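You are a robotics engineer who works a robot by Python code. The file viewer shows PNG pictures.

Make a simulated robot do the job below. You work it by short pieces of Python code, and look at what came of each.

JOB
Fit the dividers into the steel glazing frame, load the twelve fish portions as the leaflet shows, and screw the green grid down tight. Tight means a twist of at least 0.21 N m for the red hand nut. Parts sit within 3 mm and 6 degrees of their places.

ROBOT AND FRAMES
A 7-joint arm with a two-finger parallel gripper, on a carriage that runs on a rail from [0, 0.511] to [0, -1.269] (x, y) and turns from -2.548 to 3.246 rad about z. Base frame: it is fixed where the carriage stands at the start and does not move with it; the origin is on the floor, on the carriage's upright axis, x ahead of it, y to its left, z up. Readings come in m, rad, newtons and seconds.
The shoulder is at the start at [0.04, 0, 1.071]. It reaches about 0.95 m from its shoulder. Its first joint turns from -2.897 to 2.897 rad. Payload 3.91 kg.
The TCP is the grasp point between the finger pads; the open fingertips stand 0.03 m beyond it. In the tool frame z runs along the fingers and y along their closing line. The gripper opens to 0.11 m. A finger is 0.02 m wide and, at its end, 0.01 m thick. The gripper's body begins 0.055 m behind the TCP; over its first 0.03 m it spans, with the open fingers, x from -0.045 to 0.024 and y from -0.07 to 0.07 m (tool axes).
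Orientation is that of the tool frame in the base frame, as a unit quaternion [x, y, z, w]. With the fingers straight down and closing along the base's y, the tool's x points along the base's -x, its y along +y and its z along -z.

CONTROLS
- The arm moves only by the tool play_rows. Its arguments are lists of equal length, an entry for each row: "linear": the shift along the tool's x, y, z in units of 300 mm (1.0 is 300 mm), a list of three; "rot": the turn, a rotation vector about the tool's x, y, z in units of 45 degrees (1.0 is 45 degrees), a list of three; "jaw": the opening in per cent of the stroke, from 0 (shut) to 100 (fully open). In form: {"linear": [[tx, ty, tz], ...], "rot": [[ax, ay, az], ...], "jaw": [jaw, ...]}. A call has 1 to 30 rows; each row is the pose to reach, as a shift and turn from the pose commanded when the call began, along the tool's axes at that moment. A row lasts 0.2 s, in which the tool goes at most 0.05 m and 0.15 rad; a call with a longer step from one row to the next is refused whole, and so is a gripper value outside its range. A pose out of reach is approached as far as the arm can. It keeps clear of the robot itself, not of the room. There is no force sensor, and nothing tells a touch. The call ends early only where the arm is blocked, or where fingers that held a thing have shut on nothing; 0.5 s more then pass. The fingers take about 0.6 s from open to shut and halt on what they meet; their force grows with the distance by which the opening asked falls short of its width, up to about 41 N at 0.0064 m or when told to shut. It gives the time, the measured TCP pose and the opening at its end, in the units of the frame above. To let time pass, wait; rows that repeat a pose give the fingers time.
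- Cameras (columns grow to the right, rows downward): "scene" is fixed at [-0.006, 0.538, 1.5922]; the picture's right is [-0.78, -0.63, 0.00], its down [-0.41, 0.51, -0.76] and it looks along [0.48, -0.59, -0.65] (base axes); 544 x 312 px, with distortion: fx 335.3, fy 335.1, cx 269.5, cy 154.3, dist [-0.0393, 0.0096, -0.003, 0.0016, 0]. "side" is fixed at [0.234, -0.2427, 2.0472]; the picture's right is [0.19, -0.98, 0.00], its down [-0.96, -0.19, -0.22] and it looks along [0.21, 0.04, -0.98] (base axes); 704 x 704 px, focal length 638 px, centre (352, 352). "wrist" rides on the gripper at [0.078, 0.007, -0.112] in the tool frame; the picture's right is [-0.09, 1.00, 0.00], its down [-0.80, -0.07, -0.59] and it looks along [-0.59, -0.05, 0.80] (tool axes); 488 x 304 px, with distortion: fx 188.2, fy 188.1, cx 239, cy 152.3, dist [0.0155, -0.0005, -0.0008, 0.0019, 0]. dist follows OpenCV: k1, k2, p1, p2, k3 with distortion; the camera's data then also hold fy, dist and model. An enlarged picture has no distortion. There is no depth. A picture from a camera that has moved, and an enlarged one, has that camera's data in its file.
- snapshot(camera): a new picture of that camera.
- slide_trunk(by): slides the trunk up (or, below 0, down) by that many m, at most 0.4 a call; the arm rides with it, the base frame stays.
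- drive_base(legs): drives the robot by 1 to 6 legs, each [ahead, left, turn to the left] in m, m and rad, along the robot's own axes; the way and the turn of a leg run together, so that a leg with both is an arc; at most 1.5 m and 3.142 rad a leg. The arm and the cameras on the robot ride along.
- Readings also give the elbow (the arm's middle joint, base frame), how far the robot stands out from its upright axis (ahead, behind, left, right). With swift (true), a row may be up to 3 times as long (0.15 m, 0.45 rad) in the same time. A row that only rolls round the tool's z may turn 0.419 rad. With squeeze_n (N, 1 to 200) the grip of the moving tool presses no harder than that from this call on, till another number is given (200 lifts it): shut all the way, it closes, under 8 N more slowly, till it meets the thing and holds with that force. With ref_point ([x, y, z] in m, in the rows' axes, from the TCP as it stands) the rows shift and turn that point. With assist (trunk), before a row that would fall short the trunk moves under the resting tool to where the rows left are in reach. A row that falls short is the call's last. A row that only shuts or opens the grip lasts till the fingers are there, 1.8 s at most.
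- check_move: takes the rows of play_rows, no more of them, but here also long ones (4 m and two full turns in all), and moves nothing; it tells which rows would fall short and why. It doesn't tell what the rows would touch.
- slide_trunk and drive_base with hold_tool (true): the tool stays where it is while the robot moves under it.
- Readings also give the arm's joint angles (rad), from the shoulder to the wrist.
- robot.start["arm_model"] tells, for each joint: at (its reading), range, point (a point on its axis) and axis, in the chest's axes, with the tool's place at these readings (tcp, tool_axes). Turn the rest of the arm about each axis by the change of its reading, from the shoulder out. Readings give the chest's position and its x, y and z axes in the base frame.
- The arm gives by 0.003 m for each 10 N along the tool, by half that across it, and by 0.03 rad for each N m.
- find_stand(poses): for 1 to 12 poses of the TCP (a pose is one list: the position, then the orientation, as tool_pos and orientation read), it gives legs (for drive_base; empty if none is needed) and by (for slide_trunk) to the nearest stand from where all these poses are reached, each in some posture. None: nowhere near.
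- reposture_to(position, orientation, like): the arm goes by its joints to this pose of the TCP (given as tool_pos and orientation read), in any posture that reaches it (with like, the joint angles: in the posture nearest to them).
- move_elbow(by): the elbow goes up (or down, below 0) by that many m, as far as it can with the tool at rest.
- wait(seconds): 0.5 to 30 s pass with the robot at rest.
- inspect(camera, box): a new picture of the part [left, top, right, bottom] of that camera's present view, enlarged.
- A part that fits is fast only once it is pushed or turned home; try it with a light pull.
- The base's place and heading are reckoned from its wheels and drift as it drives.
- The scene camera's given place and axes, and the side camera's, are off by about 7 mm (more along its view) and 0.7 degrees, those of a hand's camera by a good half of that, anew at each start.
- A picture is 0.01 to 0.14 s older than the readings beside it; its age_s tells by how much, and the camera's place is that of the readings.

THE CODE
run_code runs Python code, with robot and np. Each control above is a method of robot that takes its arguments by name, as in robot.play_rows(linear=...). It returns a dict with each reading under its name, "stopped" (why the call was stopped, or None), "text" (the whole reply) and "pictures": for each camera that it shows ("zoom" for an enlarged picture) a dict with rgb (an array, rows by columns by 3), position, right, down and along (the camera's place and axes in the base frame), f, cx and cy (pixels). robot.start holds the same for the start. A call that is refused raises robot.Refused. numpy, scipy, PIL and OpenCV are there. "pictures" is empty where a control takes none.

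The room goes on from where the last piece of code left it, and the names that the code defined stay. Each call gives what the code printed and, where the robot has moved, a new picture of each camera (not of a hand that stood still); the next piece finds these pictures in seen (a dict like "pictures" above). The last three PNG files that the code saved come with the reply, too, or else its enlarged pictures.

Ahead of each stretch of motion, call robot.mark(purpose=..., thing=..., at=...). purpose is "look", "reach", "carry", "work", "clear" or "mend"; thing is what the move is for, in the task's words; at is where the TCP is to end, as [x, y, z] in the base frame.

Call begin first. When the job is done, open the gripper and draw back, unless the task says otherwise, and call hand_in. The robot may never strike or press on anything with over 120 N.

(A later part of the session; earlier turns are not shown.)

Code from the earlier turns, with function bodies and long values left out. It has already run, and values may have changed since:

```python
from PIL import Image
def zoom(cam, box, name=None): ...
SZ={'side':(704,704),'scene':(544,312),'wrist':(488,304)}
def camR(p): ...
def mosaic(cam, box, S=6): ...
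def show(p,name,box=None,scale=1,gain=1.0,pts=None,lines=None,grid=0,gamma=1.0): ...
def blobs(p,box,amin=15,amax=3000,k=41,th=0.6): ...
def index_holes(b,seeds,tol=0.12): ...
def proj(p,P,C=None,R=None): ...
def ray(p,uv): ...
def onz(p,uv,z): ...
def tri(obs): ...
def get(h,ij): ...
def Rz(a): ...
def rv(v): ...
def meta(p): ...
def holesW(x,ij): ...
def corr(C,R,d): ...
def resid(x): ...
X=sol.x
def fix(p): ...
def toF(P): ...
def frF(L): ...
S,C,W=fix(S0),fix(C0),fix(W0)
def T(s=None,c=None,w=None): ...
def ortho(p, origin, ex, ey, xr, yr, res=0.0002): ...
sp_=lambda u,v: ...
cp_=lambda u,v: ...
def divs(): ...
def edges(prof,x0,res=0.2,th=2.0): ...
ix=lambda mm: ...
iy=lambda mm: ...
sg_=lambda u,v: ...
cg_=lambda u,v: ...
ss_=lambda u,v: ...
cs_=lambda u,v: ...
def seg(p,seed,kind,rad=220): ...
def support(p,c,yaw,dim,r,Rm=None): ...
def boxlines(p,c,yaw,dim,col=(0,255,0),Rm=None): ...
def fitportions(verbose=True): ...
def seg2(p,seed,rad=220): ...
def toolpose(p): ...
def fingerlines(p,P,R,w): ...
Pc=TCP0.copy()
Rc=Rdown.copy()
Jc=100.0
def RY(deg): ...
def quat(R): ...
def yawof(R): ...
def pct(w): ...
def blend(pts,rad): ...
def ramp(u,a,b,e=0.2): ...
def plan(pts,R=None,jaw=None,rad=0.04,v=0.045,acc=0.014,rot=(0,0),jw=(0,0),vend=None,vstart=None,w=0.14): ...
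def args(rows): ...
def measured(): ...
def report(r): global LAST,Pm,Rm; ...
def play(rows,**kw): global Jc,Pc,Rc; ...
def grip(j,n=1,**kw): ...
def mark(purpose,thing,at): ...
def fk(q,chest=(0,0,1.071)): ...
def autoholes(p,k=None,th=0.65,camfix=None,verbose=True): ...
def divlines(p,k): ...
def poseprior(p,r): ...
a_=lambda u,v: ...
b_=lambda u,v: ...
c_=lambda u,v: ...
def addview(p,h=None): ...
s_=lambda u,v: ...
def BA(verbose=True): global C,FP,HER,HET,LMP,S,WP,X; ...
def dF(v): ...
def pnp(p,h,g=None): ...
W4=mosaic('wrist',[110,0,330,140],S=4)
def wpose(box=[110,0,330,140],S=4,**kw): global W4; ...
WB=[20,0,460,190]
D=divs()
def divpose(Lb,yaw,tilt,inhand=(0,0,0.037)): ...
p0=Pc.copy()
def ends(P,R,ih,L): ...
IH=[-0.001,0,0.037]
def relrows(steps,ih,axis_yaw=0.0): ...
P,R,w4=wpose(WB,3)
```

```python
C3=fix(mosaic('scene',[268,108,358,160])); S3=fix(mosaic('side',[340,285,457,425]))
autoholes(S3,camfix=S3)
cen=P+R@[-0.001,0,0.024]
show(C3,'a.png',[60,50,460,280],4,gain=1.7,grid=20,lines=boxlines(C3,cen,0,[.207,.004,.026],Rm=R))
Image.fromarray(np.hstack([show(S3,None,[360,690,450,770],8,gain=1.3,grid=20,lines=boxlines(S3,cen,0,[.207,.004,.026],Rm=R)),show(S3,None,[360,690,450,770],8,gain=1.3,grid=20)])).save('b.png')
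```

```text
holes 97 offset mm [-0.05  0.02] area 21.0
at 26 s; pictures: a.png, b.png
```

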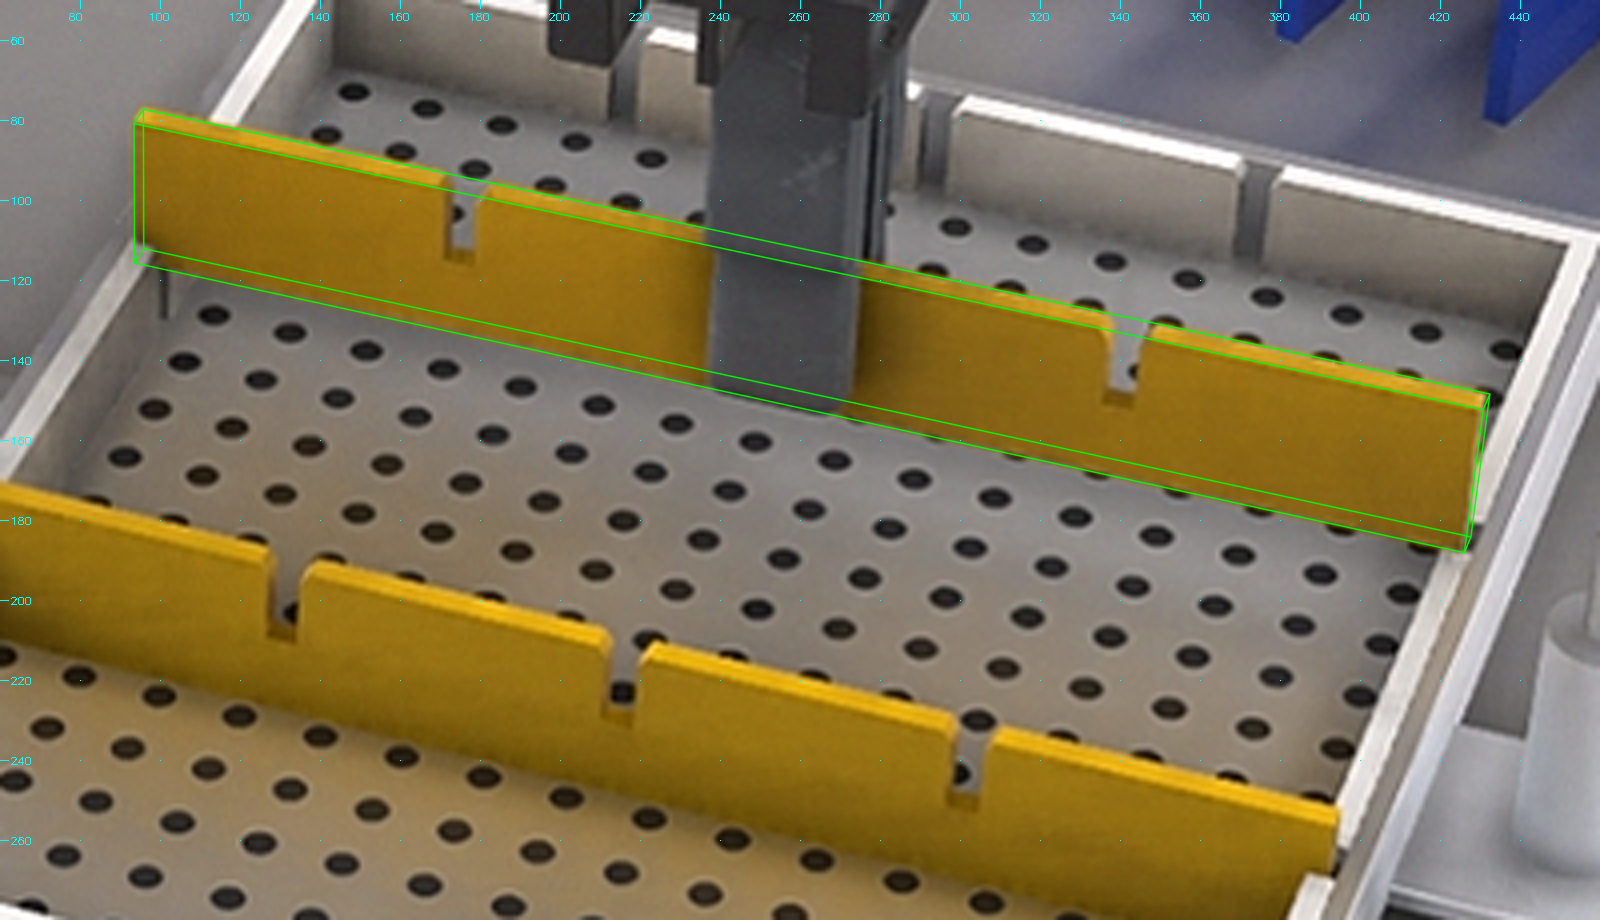

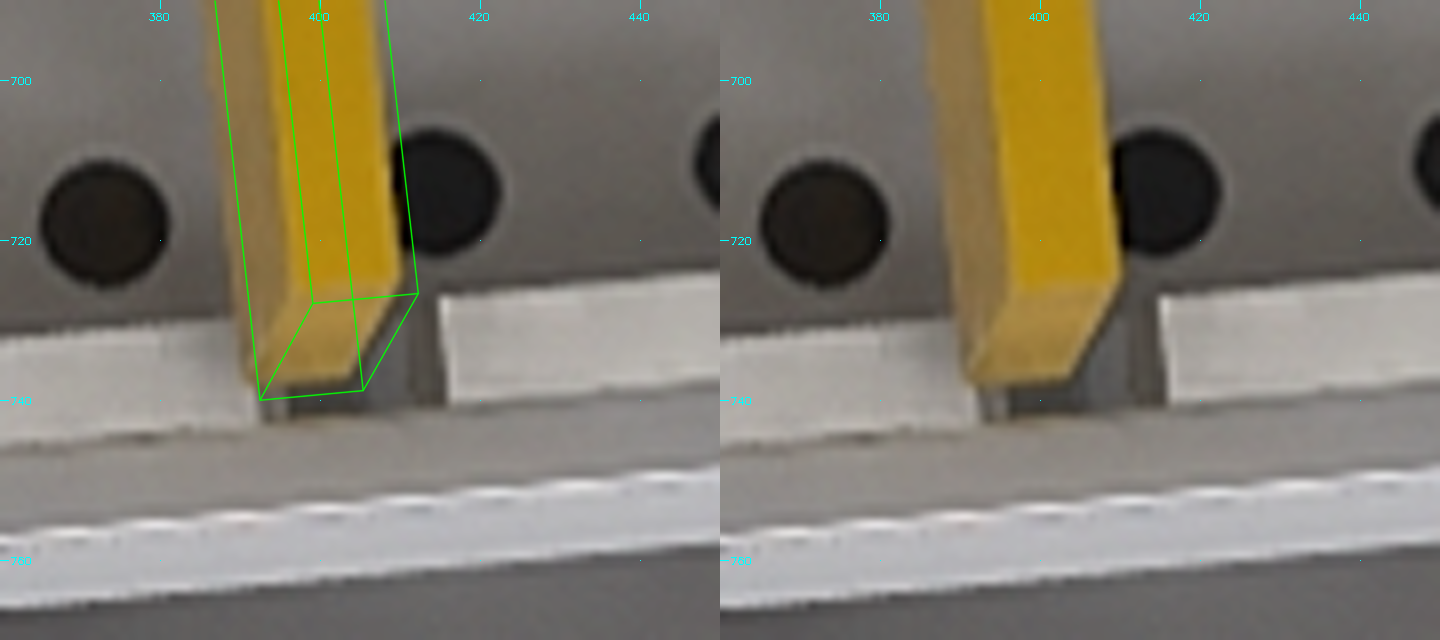

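```python
r=play(relrows([(-0.3,-0.9,0.9,0.4),(-0.5,-1.4,0.9,0.4),(-0.7,-1.3,-0.5,0),(-0.9,-1.2,-2,-0.2)],IH))
P,R,w4=wpose(WB,3); ends(P,R,IH,.207); show(W4,'a.png',scale=0.5)
print('cmd'); ends(Pc,Rc,IH,.207)
```

```text
t 26.9 stop None tcp [ 0.4917 -0.2935  0.904 ] read [0.491, -0.2922, 0.9042] err mm [ 0.7 -0.6 -0.2] mrad [ 3.3  1.2 -0.4] w 0.0031 q [0.415, 0.679, -0.216, 1.723, 0.197, 0.768, -1.018]
holes 175 offset mm [ 0.38 -1.17] area 19.4
pnp rms 0.07 tcp in frame [ -0.75 -40.17  48.46] yaw 0.06 tilt [-1.7  4.5] vs cmd [-0.15  0.19  0.36]
  end -1 [103.69 -39.89  11.28]
  end 1 [-103.31  -40.12   11.63]
cmd
  end -1 [103.77 -40.48  10.91]
  end 1 [-103.23  -40.3    11.28]
at 27 s; pictures: scene, wrist, side, a.png
```

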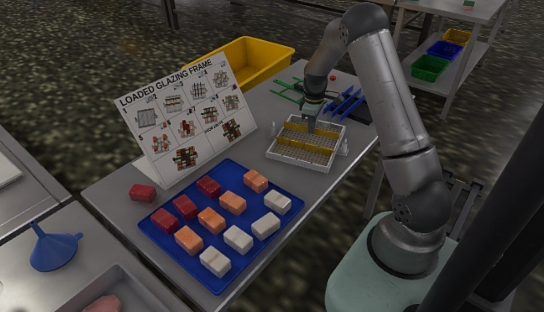

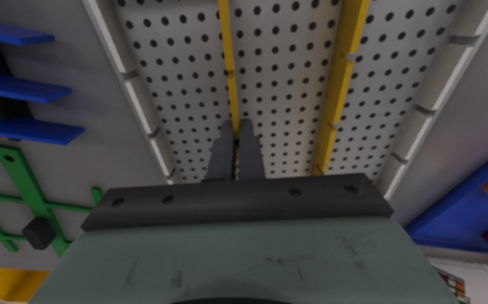

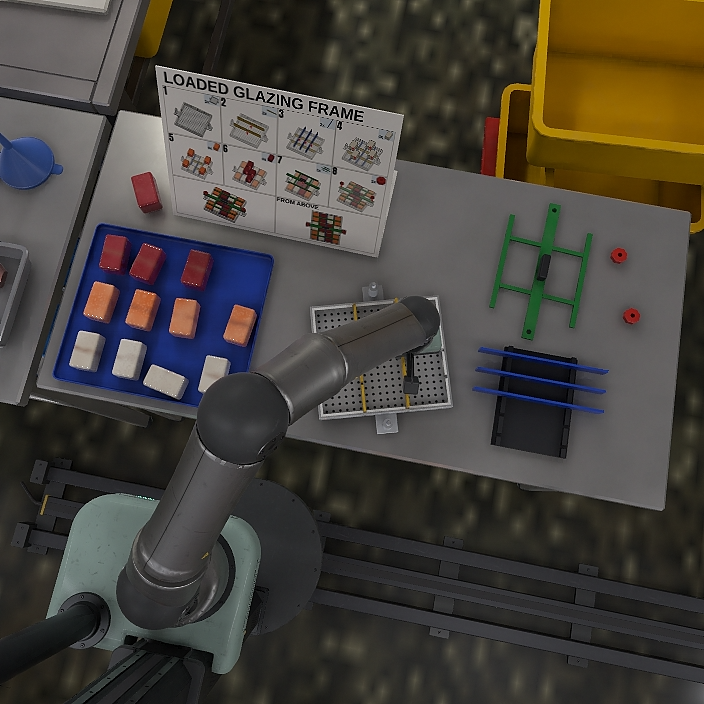

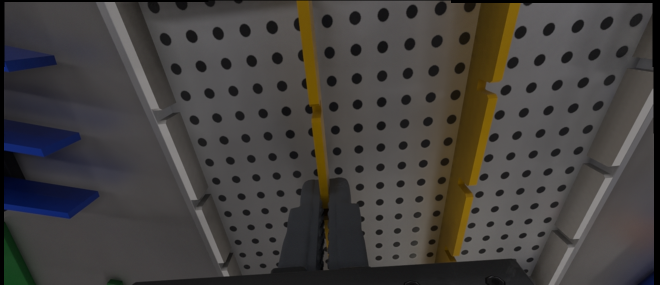

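```python
r=play(relrows([(-0.3,0.2,-3,0),(-0.7,0.4,-7.5,0),(-0.8,0.4,-11,0),(-0.8,0.4,-13,0)],IH))
P,R,w4=wpose(WB,3); ends(P,R,IH,.207)
assert toF(P)[2]<0.0382
def letgo(thing,w=0.02,up=0.002):
    mark('clear',thing,Pc+[0,0,0.05])
    play([(Pc+[0,0,up],Rc,pct(0.008)),(Pc+[0,0,up+0.001],Rc,pct(w))])
letgo('yellow divider')
OFFR=np.array([0.0004,-0.0005,0.0003])
def todiv(k,top=0.95,run=True):
    G=D[k][0]+[0,0,0.012]
    rows=plan([[Pc[0],Pc[1],top],[G[0]-OFFR[0],G[1]-OFFR[1],top],G-OFFR],RY(np.degrees(D[k][1])),rad=[(0.035,0.08),(0.08,0.032)],rot=(0.03,0.045),vend=(0.025,0.012))
    if not run: return rows
    mark('reach','blue divider',G); return play(rows)
r=todiv('b1')
Wg=mosaic('wrist',[150,0,310,190],S=3); show(Wg,'a.png',scale=1.5,gain=2,grid=50)
SF=fix(mosaic('side',[305,275,460,440]))
Image.fromarray(ortho(SF,frF([0,0,0.026]),-Rz(X[21])[:,1],-Rz(X[21])[:,0],(-0.06,0.06),(-0.115,0.115),0.0002).transpose(1,0,2)).save('c.png')
```

```text
t 27.8 stop None tcp [ 0.4899 -0.2923  0.8921] read [0.4899, -0.2931, 0.8923] err mm [-0.3  0.6  0.8] mrad [ 3.1 -1.9  1. ] w 0.0031 q [0.422, 0.698, -0.209, 1.73, 0.204, 0.737, -1.025]
holes 165 offset mm [-0.27  0.59] area 19.6
pnp rms 0.15 tcp in frame [ -1.62 -40.07  36.35] yaw 0.05 tilt [4.  2.3] vs cmd [-0.13 -0.11  1.25]
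  end -1 [103.03 -39.88  -0.24]
  end 1 [-103.97  -40.08   -1.06]
t 28.5 stop None tcp [ 0.4903 -0.2938  0.8951] read [0.489, -0.2939, 0.8942] err mm [ 0.1 -1.   0.9] mrad [ 0.8 -0.9  0.5] w 0.0204 q [0.419, 0.693, -0.213, 1.73, 0.199, 0.742, -1.019]
t 32.1 stop None tcp [ 0.4527 -0.5551  0.895 ] read [0.4537, -0.556, 0.8934] err mm [-0.4  0.3 -0.6] mrad [-2.9  3.6  1.5] w 0.0204 q [0.963, 1.07, 0.077, 0.955, -0.079, 1.119, -2.471]
at 32 s; pictures: scene, wrist, side, a.png, c.png
```

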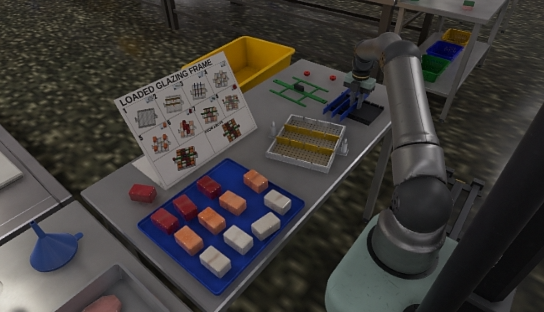

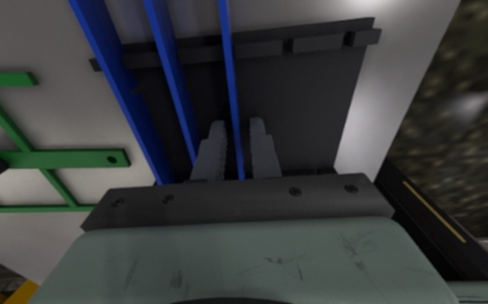

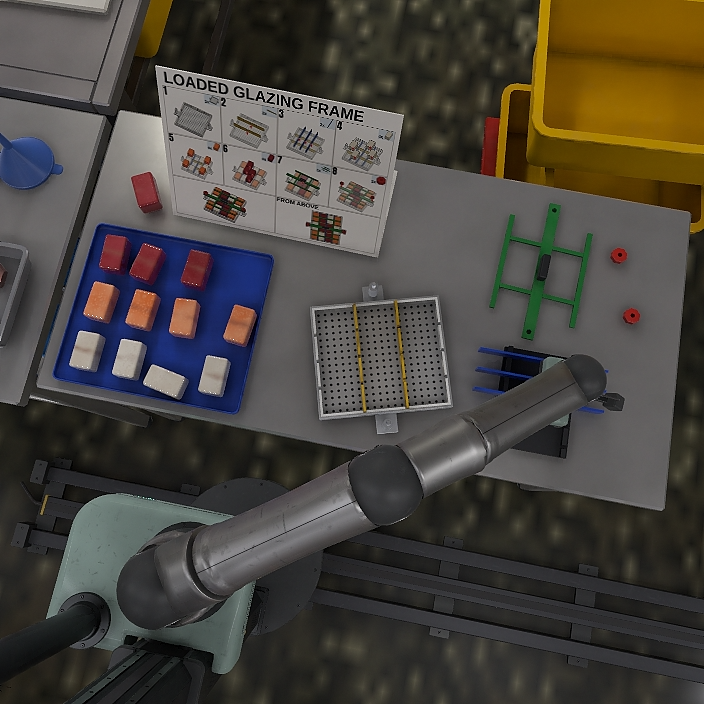

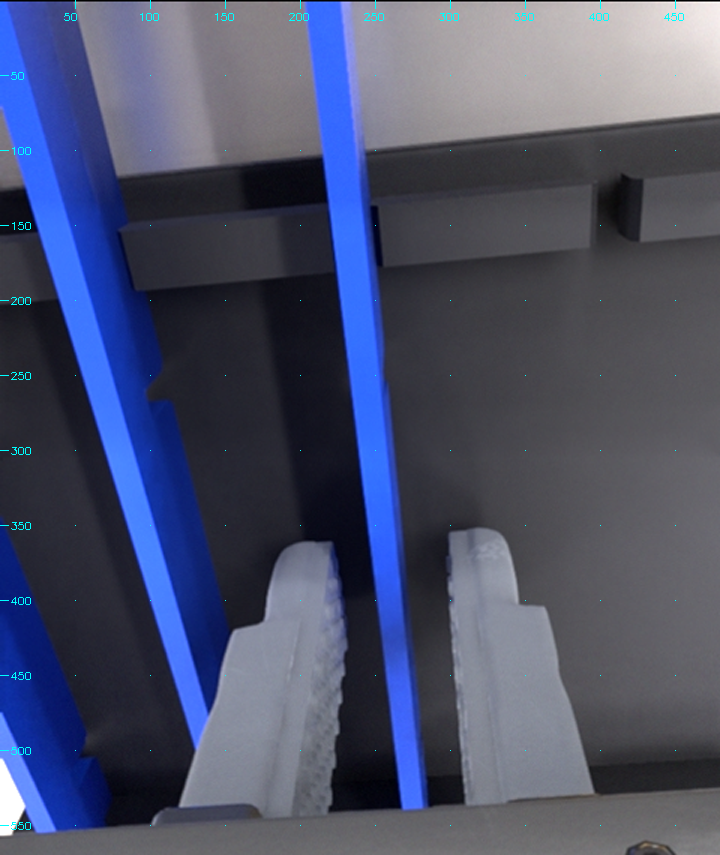

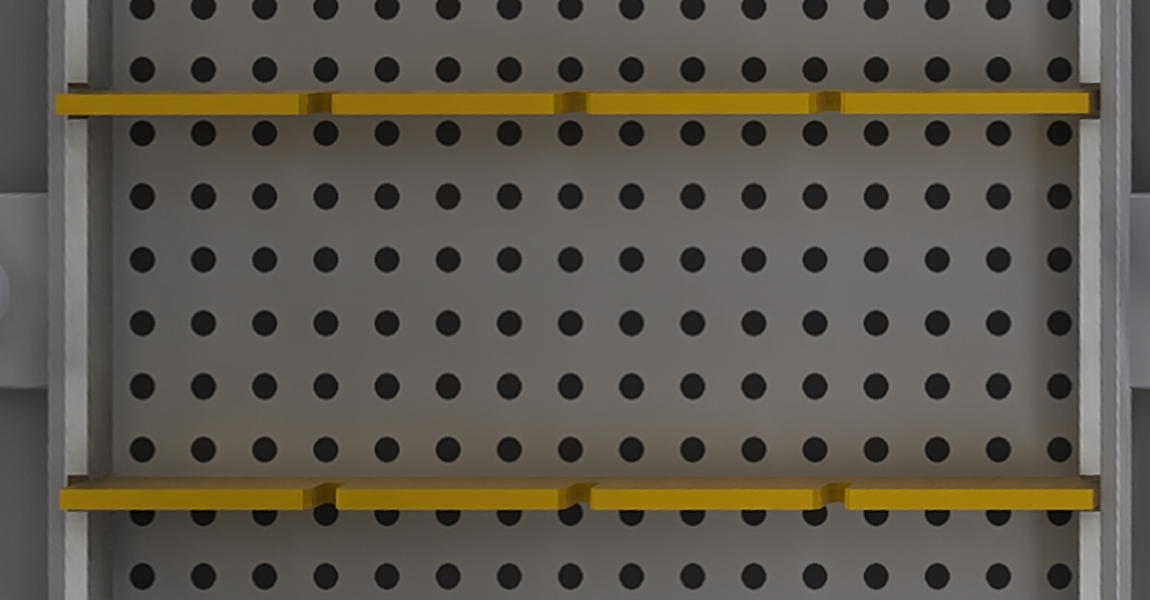

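```python
def carryblue(Xs,via=None):
    global IH
    r=grip(0); assert 0.001<r['gripper_width']<0.006
    IH=[-0.0005,0,0.037]
    Ph,Rh=divpose([Xs,-0.0017,0.031],90,1.2,IH)
    mark('carry','blue divider',frF([Xs,0,0.037]))
    rows=plan([[Pc[0],Pc[1],0.955] if via is None else via,[Ph[0],Ph[1],0.96],Ph],Rh,rad=[(0.035,0.08),(0.07,0.025)],rot=(0.04,0.03),vstart=(0.015,0.012),vend=(0.015,0.008))
    return play(rows)
def lookends(P,R,IH,L,sc=7):
    cen=P+R@(np.array(IH)-[0,0,0.013]); ims=[]
    for cam,full in (('side',S),('scene',C)):
        row=[]
        for s in (-1,1):
            E=cen+R@[s*L/2,0,0]; base=fix(dict(robot.start['pictures'][cam],cam=cam)); u=proj(base,E)
            W_,H_=SZ[cam]; hw,hh=W_/12,H_/12
            z=fix(dict(zoom(cam,[int(u[0]-hw),int(u[1]-hh),int(u[0]-hw)+int(2*hw),int(u[1]-hh)+int(2*hh)]),cam=cam)); v=proj(z,E)
            row.append(show(z,None,[int(v[0])-50,int(v[1])-35,int(v[0])+50,int(v[1])+45],sc,gain=1.6,lines=boxlines(z,cen,0,[L,.004,.026],Rm=R)))
        ims.append(np.hstack(row))
    Image.fromarray(np.vstack(ims)).save('a.png')
r=carryblue(-0.051)
P,R,w4=wpose(WB,3); ends(P,R,IH,.24); print('cmd'); ends(Pc,Rc,IH,.24); lookends(P,R,IH,.24)
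```

```text
t 32.7 stop None tcp [ 0.4525 -0.5551  0.8952] read [0.4535, -0.556, 0.8935] err mm [-0.6  0.2 -0.4] mrad [-3.2  3.5  1.4] w 0.0029 q [0.963, 1.068, 0.077, 0.955, -0.079, 1.119, -2.471]
t 35.7 stop None tcp [ 0.4307 -0.2712  0.925 ] read [0.4319, -0.2705, 0.9249] err mm [-1.  -1.3  0.8] mrad [ 0.9 -5.   1.2] w 0.0029 q [0.726, 0.51, 0.152, 1.958, -0.136, 0.665, -2.344]
holes 147 offset mm [-0.16  0.5 ] area 19.9
pnp rms 0.11 tcp in frame [-51.63  -2.73  67.95] yaw 90.05 tilt [  3.7 -19. ] vs cmd [-0.23 -1.43 -0.05]
  end -1 [-51.6  117.05  28.67]
  end 1 [ -51.38 -122.91   33.23]
cmd
  end -1 [-51.   118.27  28.49]
  end 1 [ -51.   -121.67   33.51]
at 36 s; pictures: scene, wrist, side, a.png
```

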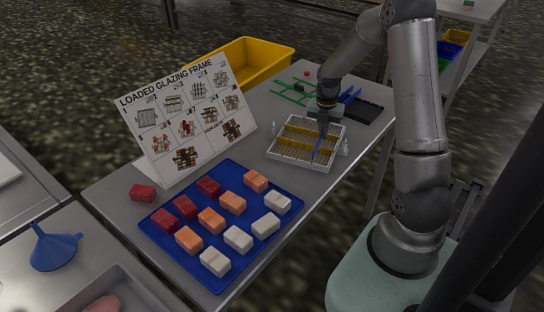

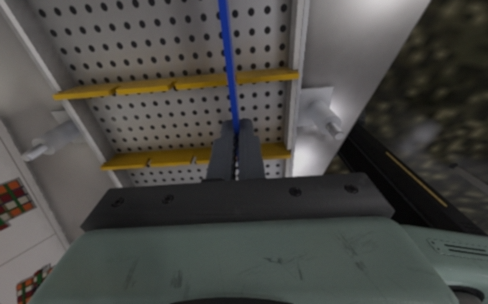

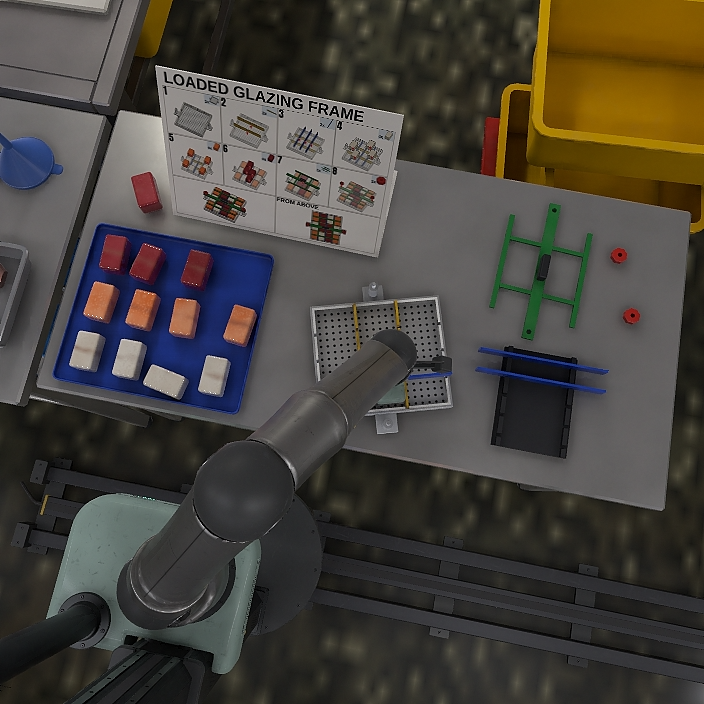

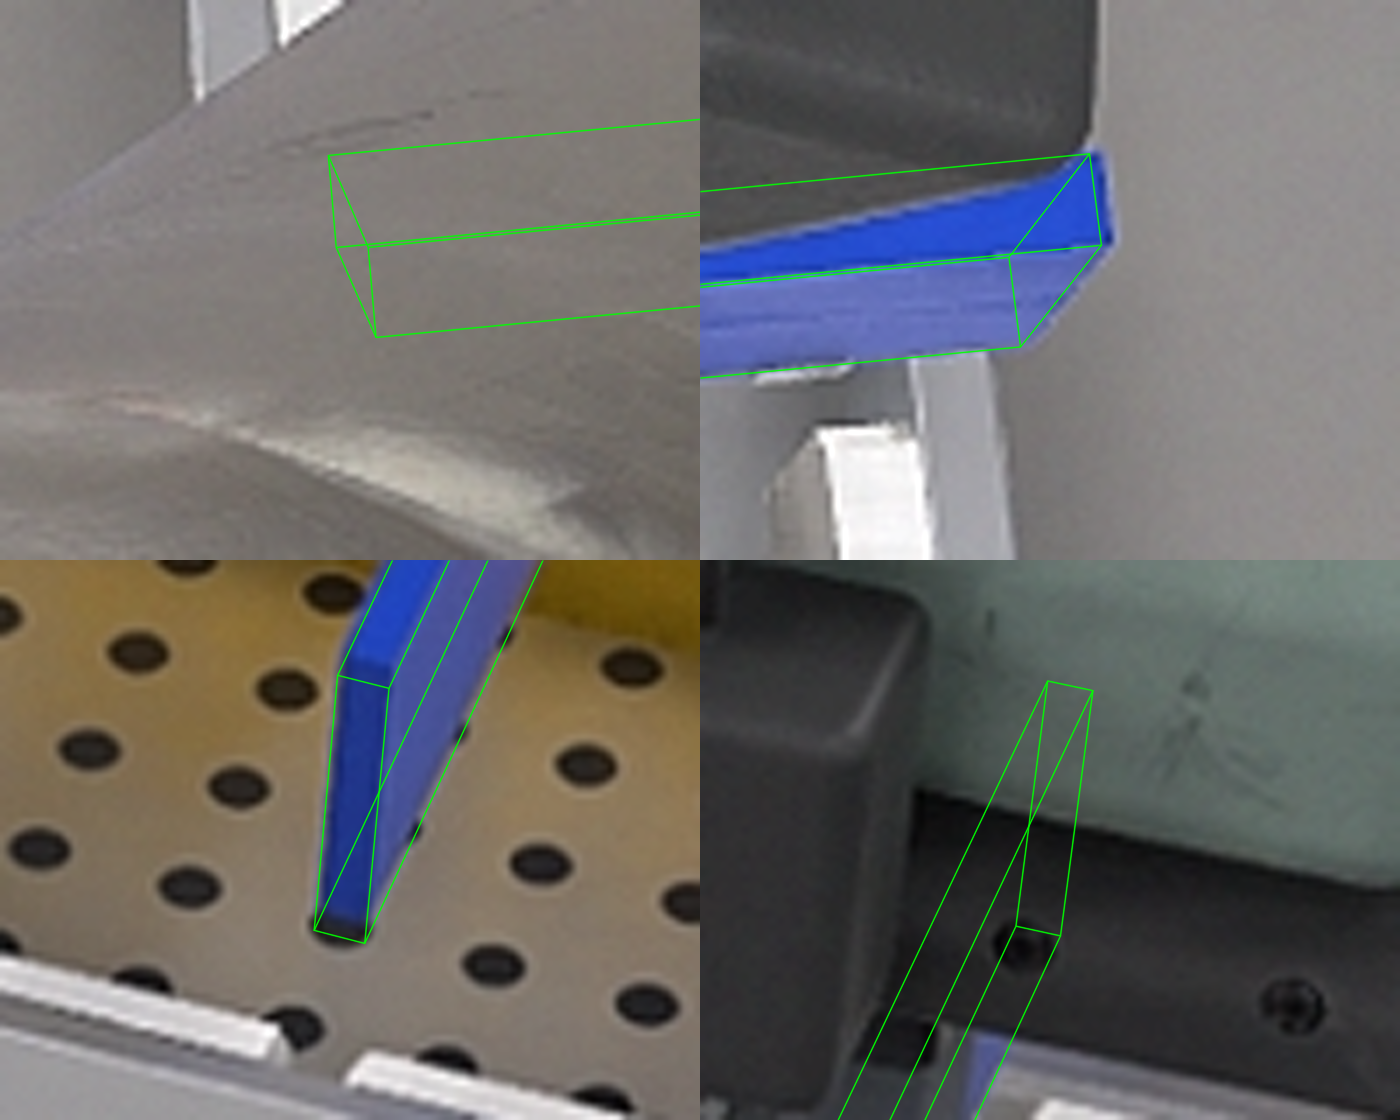

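```python
IH=[0,0,0.0362]
r=play(relrows([(0.5,-0.2,-2.5,0.1),(1.1,-0.2,-6,0.25),(1.6,-0.2,-11,0.25),(2.4,-0.2,-14.6,0.25),(3.6,-0.2,-15.2,0.25)],IH,90))
P,R,w4=wpose(WB,3); ends(P,R,IH,.24); print('cmd'); ends(Pc,Rc,IH,.24); lookends(P,R,IH,.24)
```

```text
t 37.2 stop None tcp [ 0.431  -0.2661  0.909 ] read [0.4302, -0.2664, 0.9078] err mm [0.2 0.2 0.1] mrad [-0.   3.7 -0.2] w 0.0029 q [0.707, 0.532, 0.141, 1.974, -0.154, 0.628, -2.321]
holes 134 offset mm [0.86 1.07] area 19.7
pnp rms 0.11 tcp in frame [-51.49   1.34  52.81] yaw 90.00 tilt [ -3.4 -22.6] vs cmd [-0.38 -1.15  0.01]
  end -1 [-51.61 120.49  13.9 ]
  end 1 [ -51.61 -119.45   19.33]
cmd
  end -1 [-50.8  121.38  13.57]
  end 1 [ -50.8  -118.54   19.65]
at 37 s; pictures: scene, wrist, side, a.png
```

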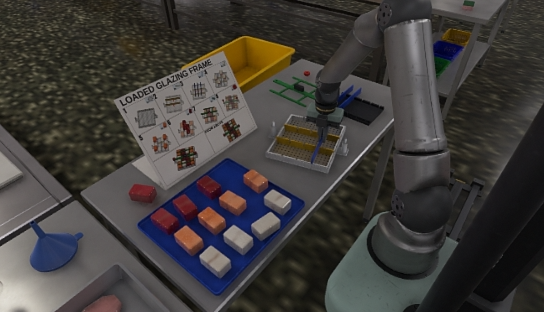

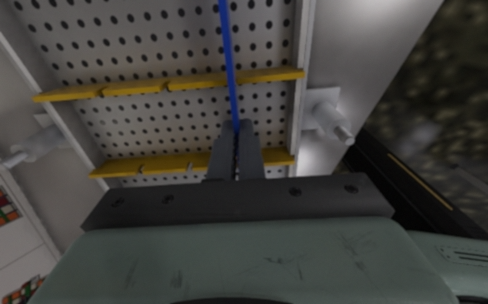

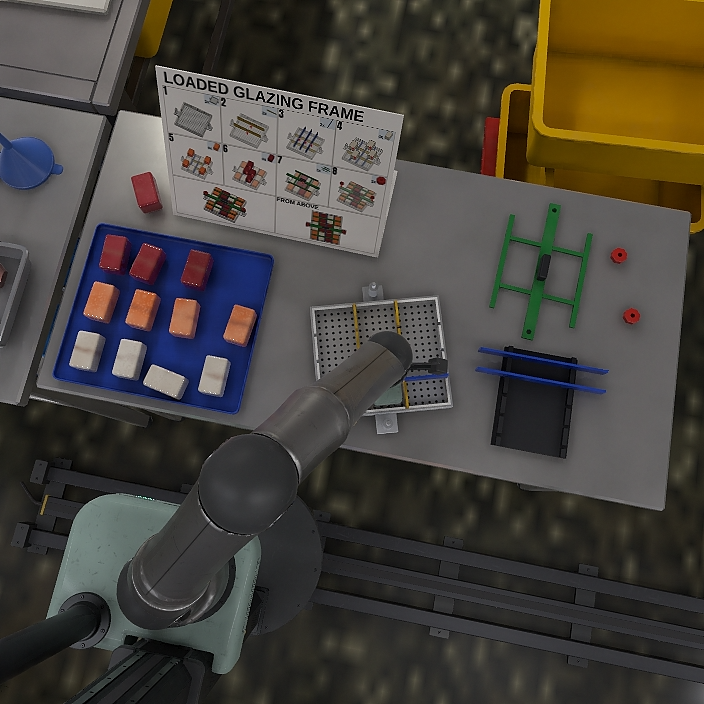

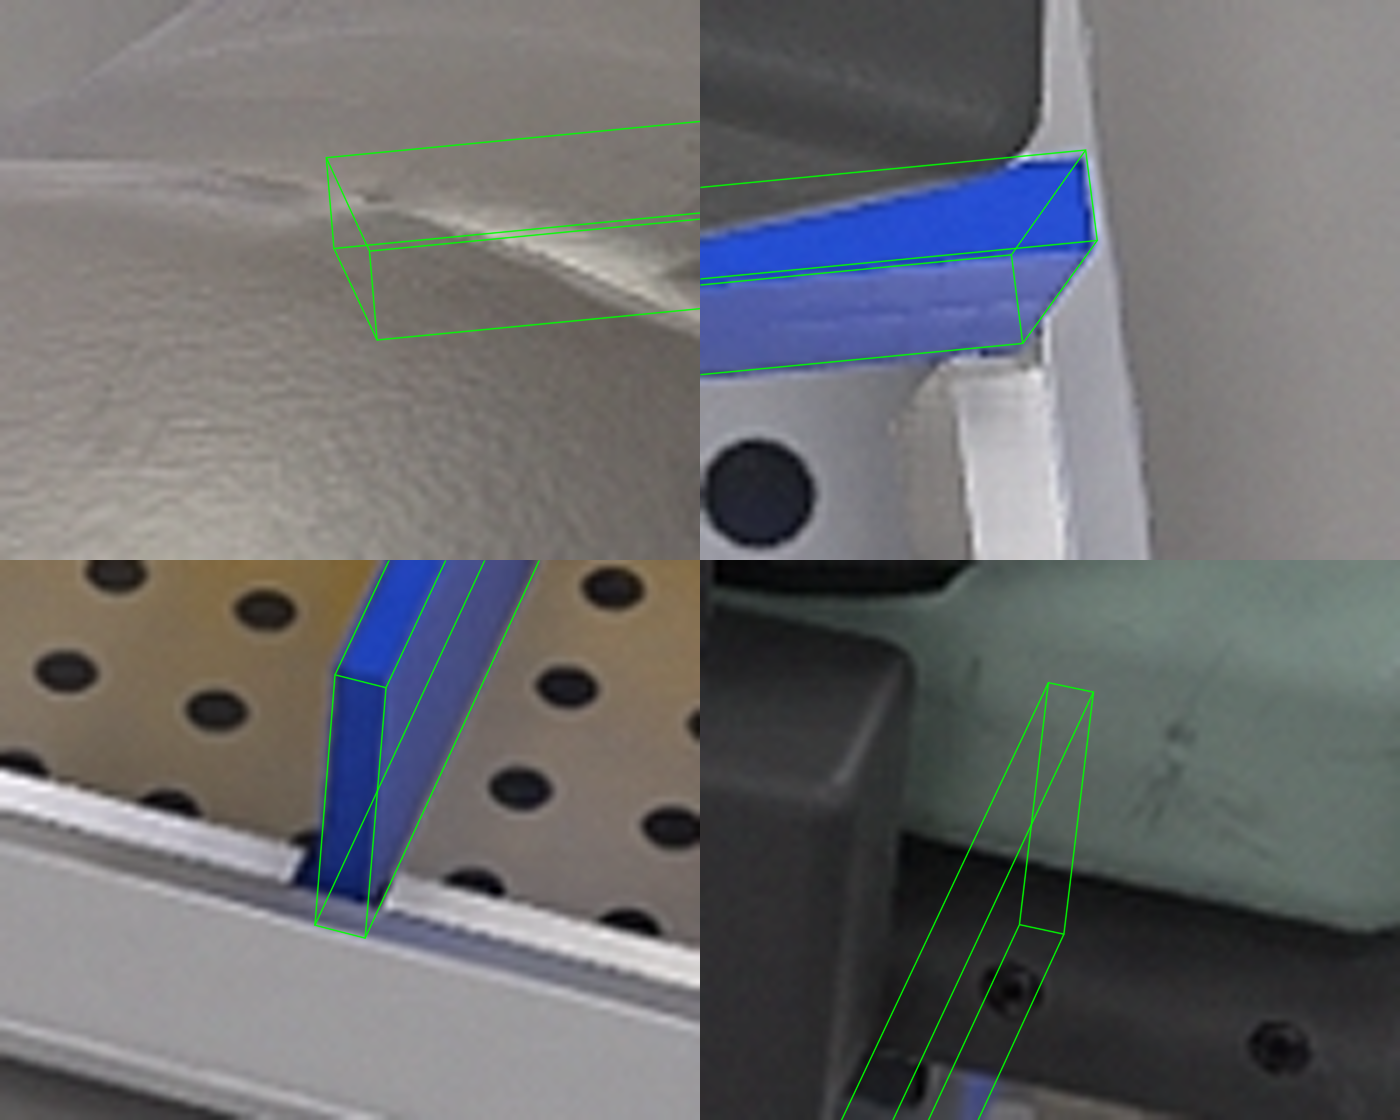

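```python
r=play(relrows([(0,-0.5,-1.5,-0.6),(-0.2,-0.5,-3.3,-1.2),(-0.6,-0.4,-6.5,-1.3)],IH,90))
P,R,w4=wpose(WB,3); ends(P,R,IH,.24); print('cmd'); ends(Pc,Rc,IH,.24)
e=[toF(P+R@(np.array(IH)+[s*.12,0,0]))[2] for s in(-1,1)]
if max(e)<0.0125:
    r=play(relrows([(-0.1,0,-4,0),(-0.2,0,-9,0),(-0.2,0,-12.3,0)],IH,90))
    P,R,w4=wpose(WB,3); ends(P,R,IH,.24)
lookends(P,R,IH,.24,5)
```

```text
t 38.1 stop None tcp [ 0.4302 -0.2671  0.9023] read [0.4306, -0.2679, 0.9022] err mm [-1.4  0.5 -0.1] mrad [-3.6 -6.   0.7] w 0.0029 q [0.726, 0.55, 0.154, 1.967, -0.14, 0.627, -2.342]
holes 134 offset mm [-0.03  1.14] area 19.6
pnp rms 0.10 tcp in frame [-51.64   0.35  46.5 ] yaw 90.04 tilt [ 3.7 -4.5] vs cmd [-1.03 -0.89  0.19]
  end -1 [-51.58 120.18   9.76]
  end 1 [ -51.43 -119.82   10.84]
cmd
  end -1 [-50.4  120.82   9.8 ]
  end 1 [ -50.4  -119.18   10.42]
t 38.9 stop None tcp [ 0.4319 -0.2685  0.8923] read [0.432, -0.2689, 0.8916] err mm [ 0.2 -0.8  2.2] mrad [ 0.7 -1.8  2.4] w 0.0029 q [0.723, 0.576, 0.15, 1.962, -0.145, 0.609, -2.337]
holes 120 offset mm [0.95 0.83] area 19.9
pnp rms 0.08 tcp in frame [-51.    -0.6   35.49] yaw 90.05 tilt [ 1.6 -2.9] vs cmd [-0.2  -1.43  1.48]
  end -1 [-51.03 119.29  -1.06]
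  end 1 [ -50.84 -120.71   -0.36]
at 39 s; pictures: scene, wrist, side, a.png
```

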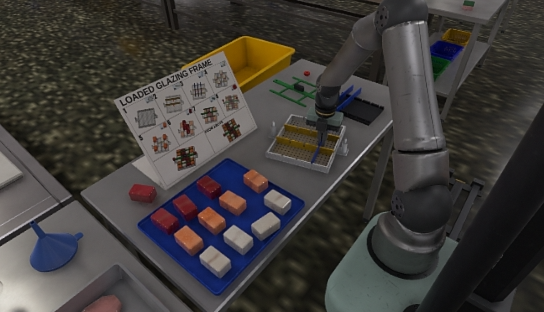

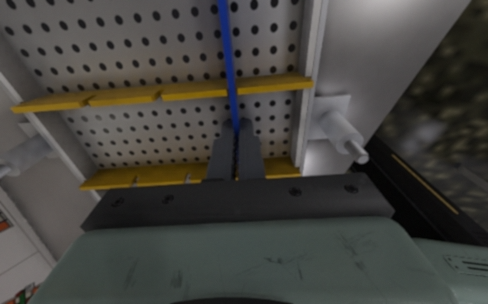

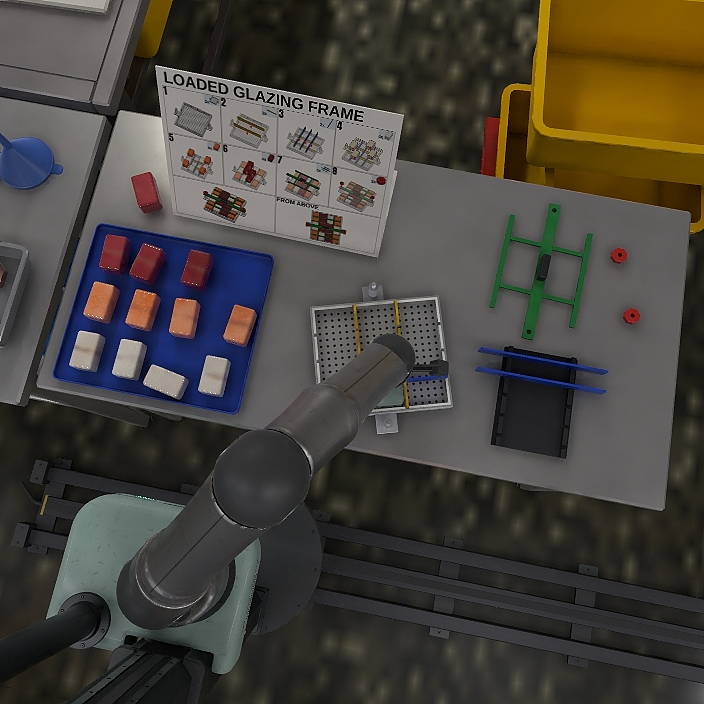

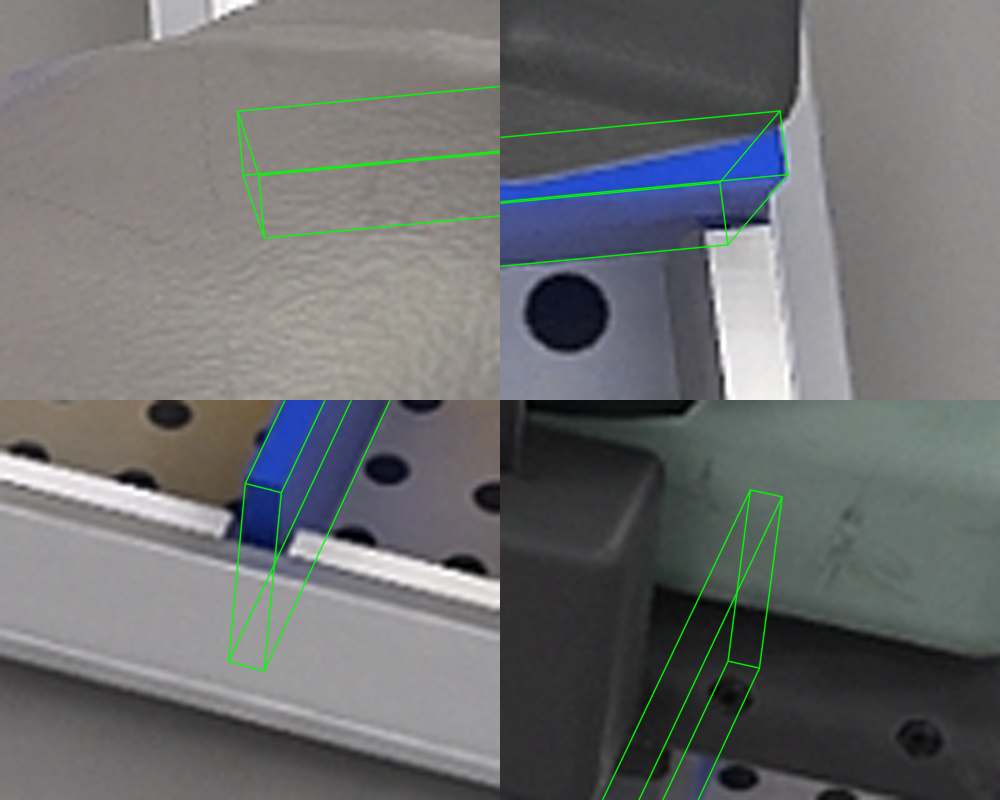

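```python
for k in ('b2','b3'): print(k,robot.check_move(**args(todiv(k,0.945,run=False)))['text'])
letgo('blue divider')
OFFR=np.array([0.0,-0.0005,0.0])
r=todiv('b2',0.945)
Wg=mosaic('wrist',[150,0,310,190],S=3); show(Wg,'b.png',scale=1,gain=2,grid=50)
assert np.abs(Pm-Pc).max()<0.003
r=carryblue(0.0,via=[Pc[0],Pc[1],0.95])
IH=[-0.0003,0,0.0367]
P,R,w4=wpose(WB,3); ends(P,R,IH,.24); print('cmd'); ends(Pc,Rc,IH,.24); lookends(P,R,IH,.24)
```

```text
b2 every row is in reach
b3 every row is in reach
t 39.6 stop None tcp [ 0.4332 -0.2674  0.893 ] read [0.4322, -0.2675, 0.8943] err mm [ 1.5  0.4 -0.2] mrad [-1.  -4.1 -1.1] w 0.0201 q [0.721, 0.572, 0.152, 1.962, -0.145, 0.613, -2.335]
t 42.6 stop None tcp [ 0.492  -0.5545  0.8963] read [0.4914, -0.5551, 0.8966] err mm [0.5 0.6 0.2] mrad [ 0.7 -5.1 -2.7] w 0.0201 q [0.916, 1.162, 0.079, 0.754, -0.073, 1.225, -2.436]
t 43.1 stop None tcp [ 0.4924 -0.5532  0.8973] read [0.4919, -0.5551, 0.8968] err mm [0.9 1.9 1.3] mrad [ 1.4 -4.2 -0.7] w 0.0029 q [0.916, 1.162, 0.079, 0.754, -0.073, 1.227, -2.436]
t 46.2 stop None tcp [ 0.4802 -0.2539  0.9234] read [0.4797, -0.2537, 0.9237] err mm [-0.4  1.5 -0.7] mrad [-2.1  1.4  0.7] w 0.0029 q [0.628, 0.574, 0.143, 1.841, -0.145, 0.723, -2.26]
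holes 128 offset mm [0.78 1.23] area 19.5
pnp rms 0.11 tcp in frame [-0.63 -1.22 67.56] yaw 90.03 tilt [ -2.8 -21.8] vs cmd [-0.66  0.02 -0.44]
  end -1 [ -0.8  118.26  28.25]
  end 1 [  -0.65 -121.69   33.47]
cmd
  end -1 [  0.   118.08  28.79]
  end 1 [  -0.   -121.87   33.82]
at 46 s; pictures: scene, wrist, side, b.png, a.png
```

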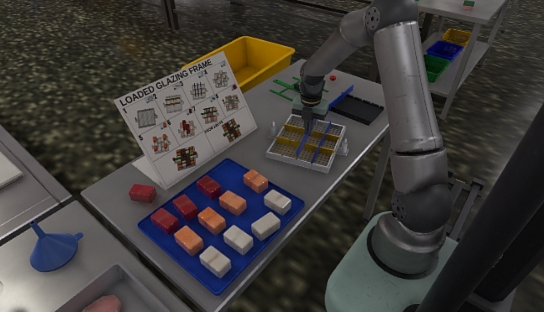

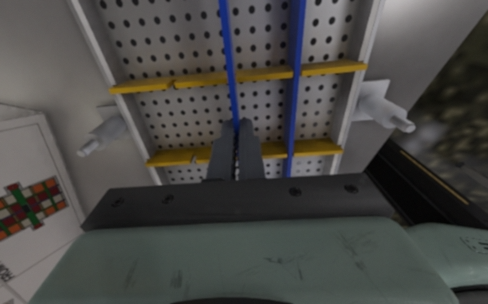

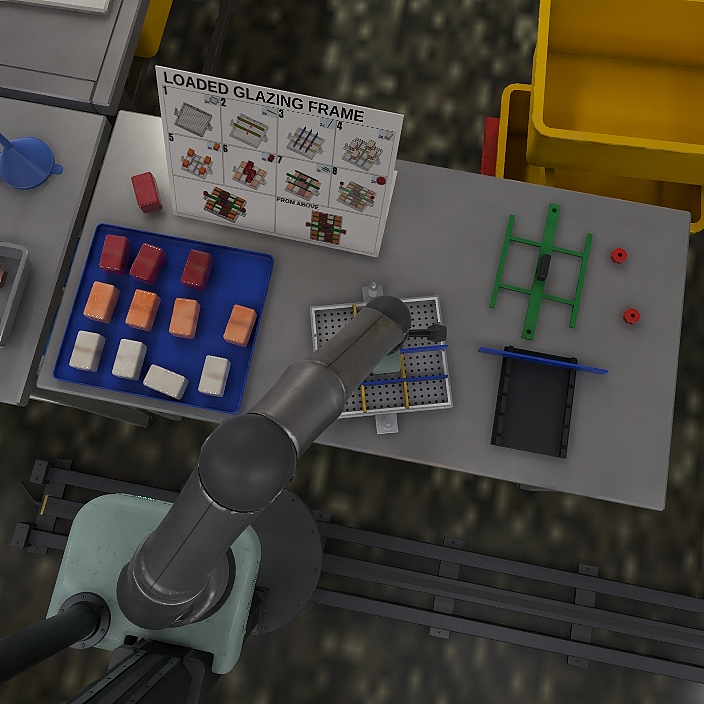

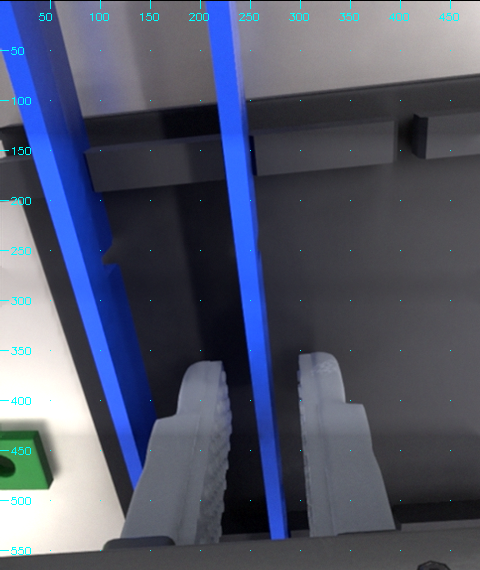

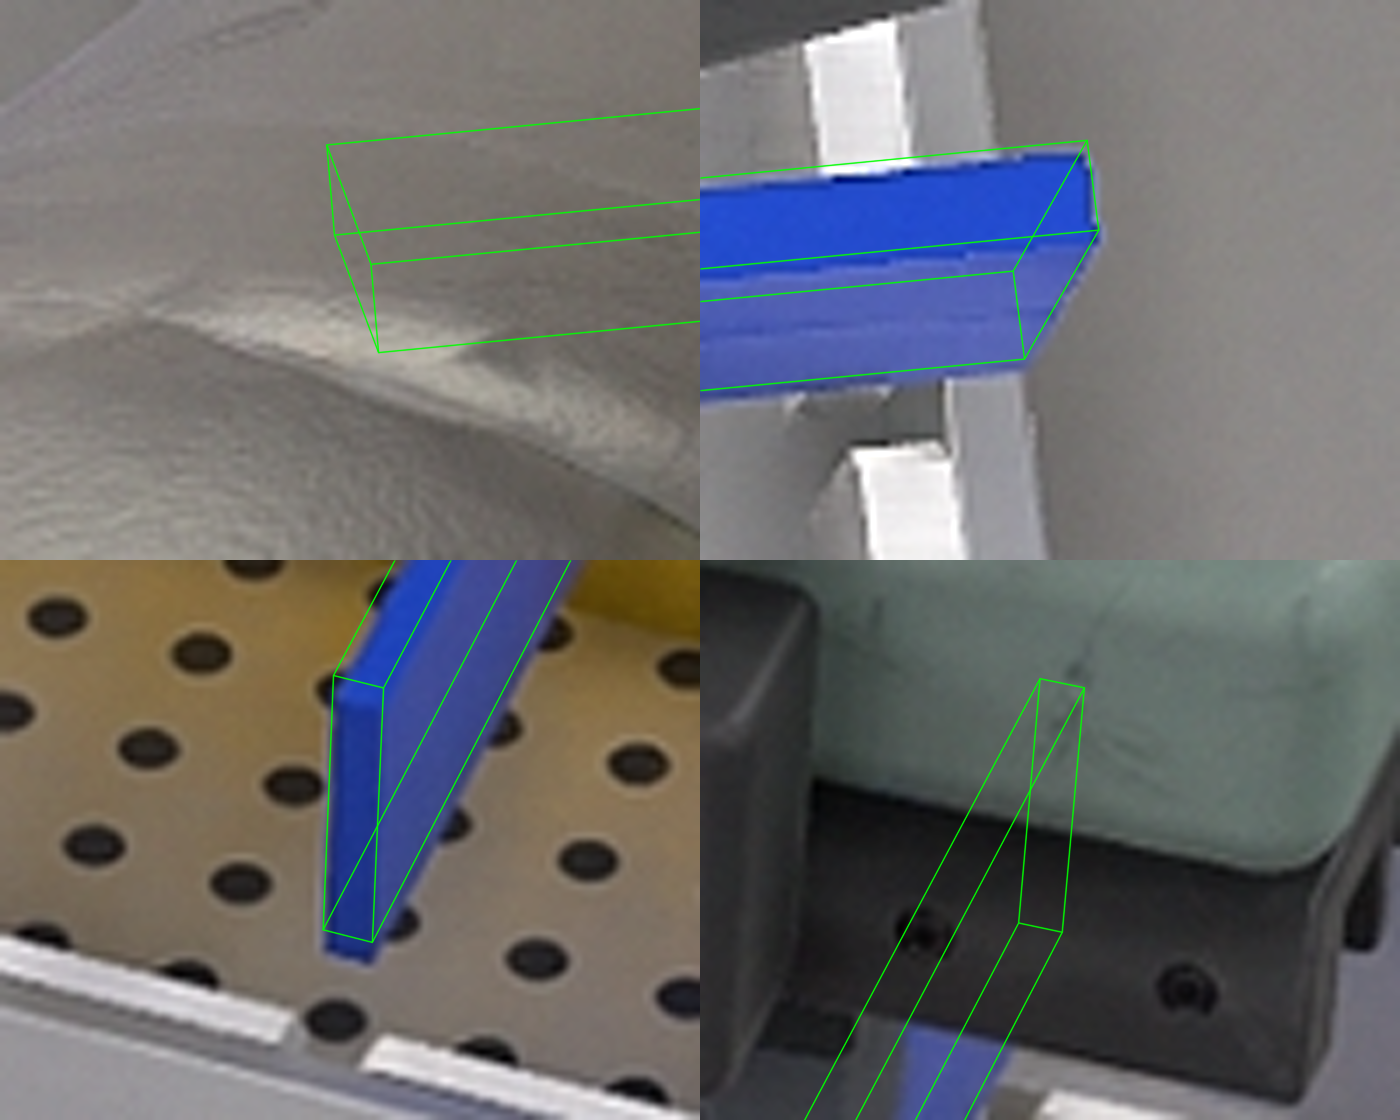

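```python
IH=[-0.0001,0,0.038]
r=play(relrows([(0.3,-0.6,-2,0),(0.7,-0.7,-5,0),(1.1,-0.7,-9,0),(1.9,-0.7,-11.8,0),(3.0,-0.7,-12.6,0),(3.0,-0.7,-14.2,-0.65),(2.8,-0.7,-16.2,-1.3),(2.5,-0.7,-19.5,-1.35)],IH,90))
def finishblue():
    global P,R,w4
    P,R,w4=wpose(WB,3); ends(P,R,IH,.24); print('cmd'); ends(Pc,Rc,IH,.24)
    e=[toF(P+R@(np.array(IH)+[s*.12,0,0]))[2] for s in(-1,1)]
    if max(e)<0.0125:
        d=toF(Pc+Rc@np.array(IH))[2]*1000+2.1
        r=play(relrows([(-0.1,0,-4,0),(-0.1,0,-d+3.3,0),(-0.1,0,-d,0)],IH,90))
        P,R,w4=wpose(WB,3); ends(P,R,IH,.24)
    lookends(P,R,IH,.24,5)
finishblue()
```

```text
t 48.1 stop None tcp [ 0.4798 -0.2527  0.9067] read [0.4811, -0.2529, 0.9047] err mm [-1.   1.   2.1] mrad [-0.4  4.5 -1.3] w 0.0029 q [0.639, 0.614, 0.152, 1.831, -0.136, 0.71, -2.269]
holes 116 offset mm [-0.64  2.3 ] area 19.7
pnp rms 0.09 tcp in frame [ 0.7  -0.66 49.89] yaw 89.98 tilt [-4.2  3.5] vs cmd [ 0.24 -0.8   1.38]
  end -1 [  0.58 119.57  12.31]
  end 1 [   0.5  -120.42   11.47]
cmd
  end -1 [  0.7  120.38  10.82]
  end 1 [   0.7  -119.62   10.19]
t 48.9 stop None tcp [ 0.4806 -0.2523  0.8946] read [0.4809, -0.2519, 0.8944] err mm [-0.2  1.4  2.6] mrad [-1.2  1.5  0.2] w 0.0029 q [0.637, 0.634, 0.15, 1.836, -0.141, 0.684, -2.265]
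holes 110 offset mm [0.34 1.3 ] area 19.7
pnp rms 0.12 tcp in frame [ 0.56  0.06 38.83] yaw 89.99 tilt [-1.7  2.5] vs cmd [-0.13 -0.06  2.93]
  end -1 [  0.53 120.25   1.13]
  end 1 [   0.46 -119.75    0.53]
at 49 s; pictures: scene, wrist, side, a.png
```

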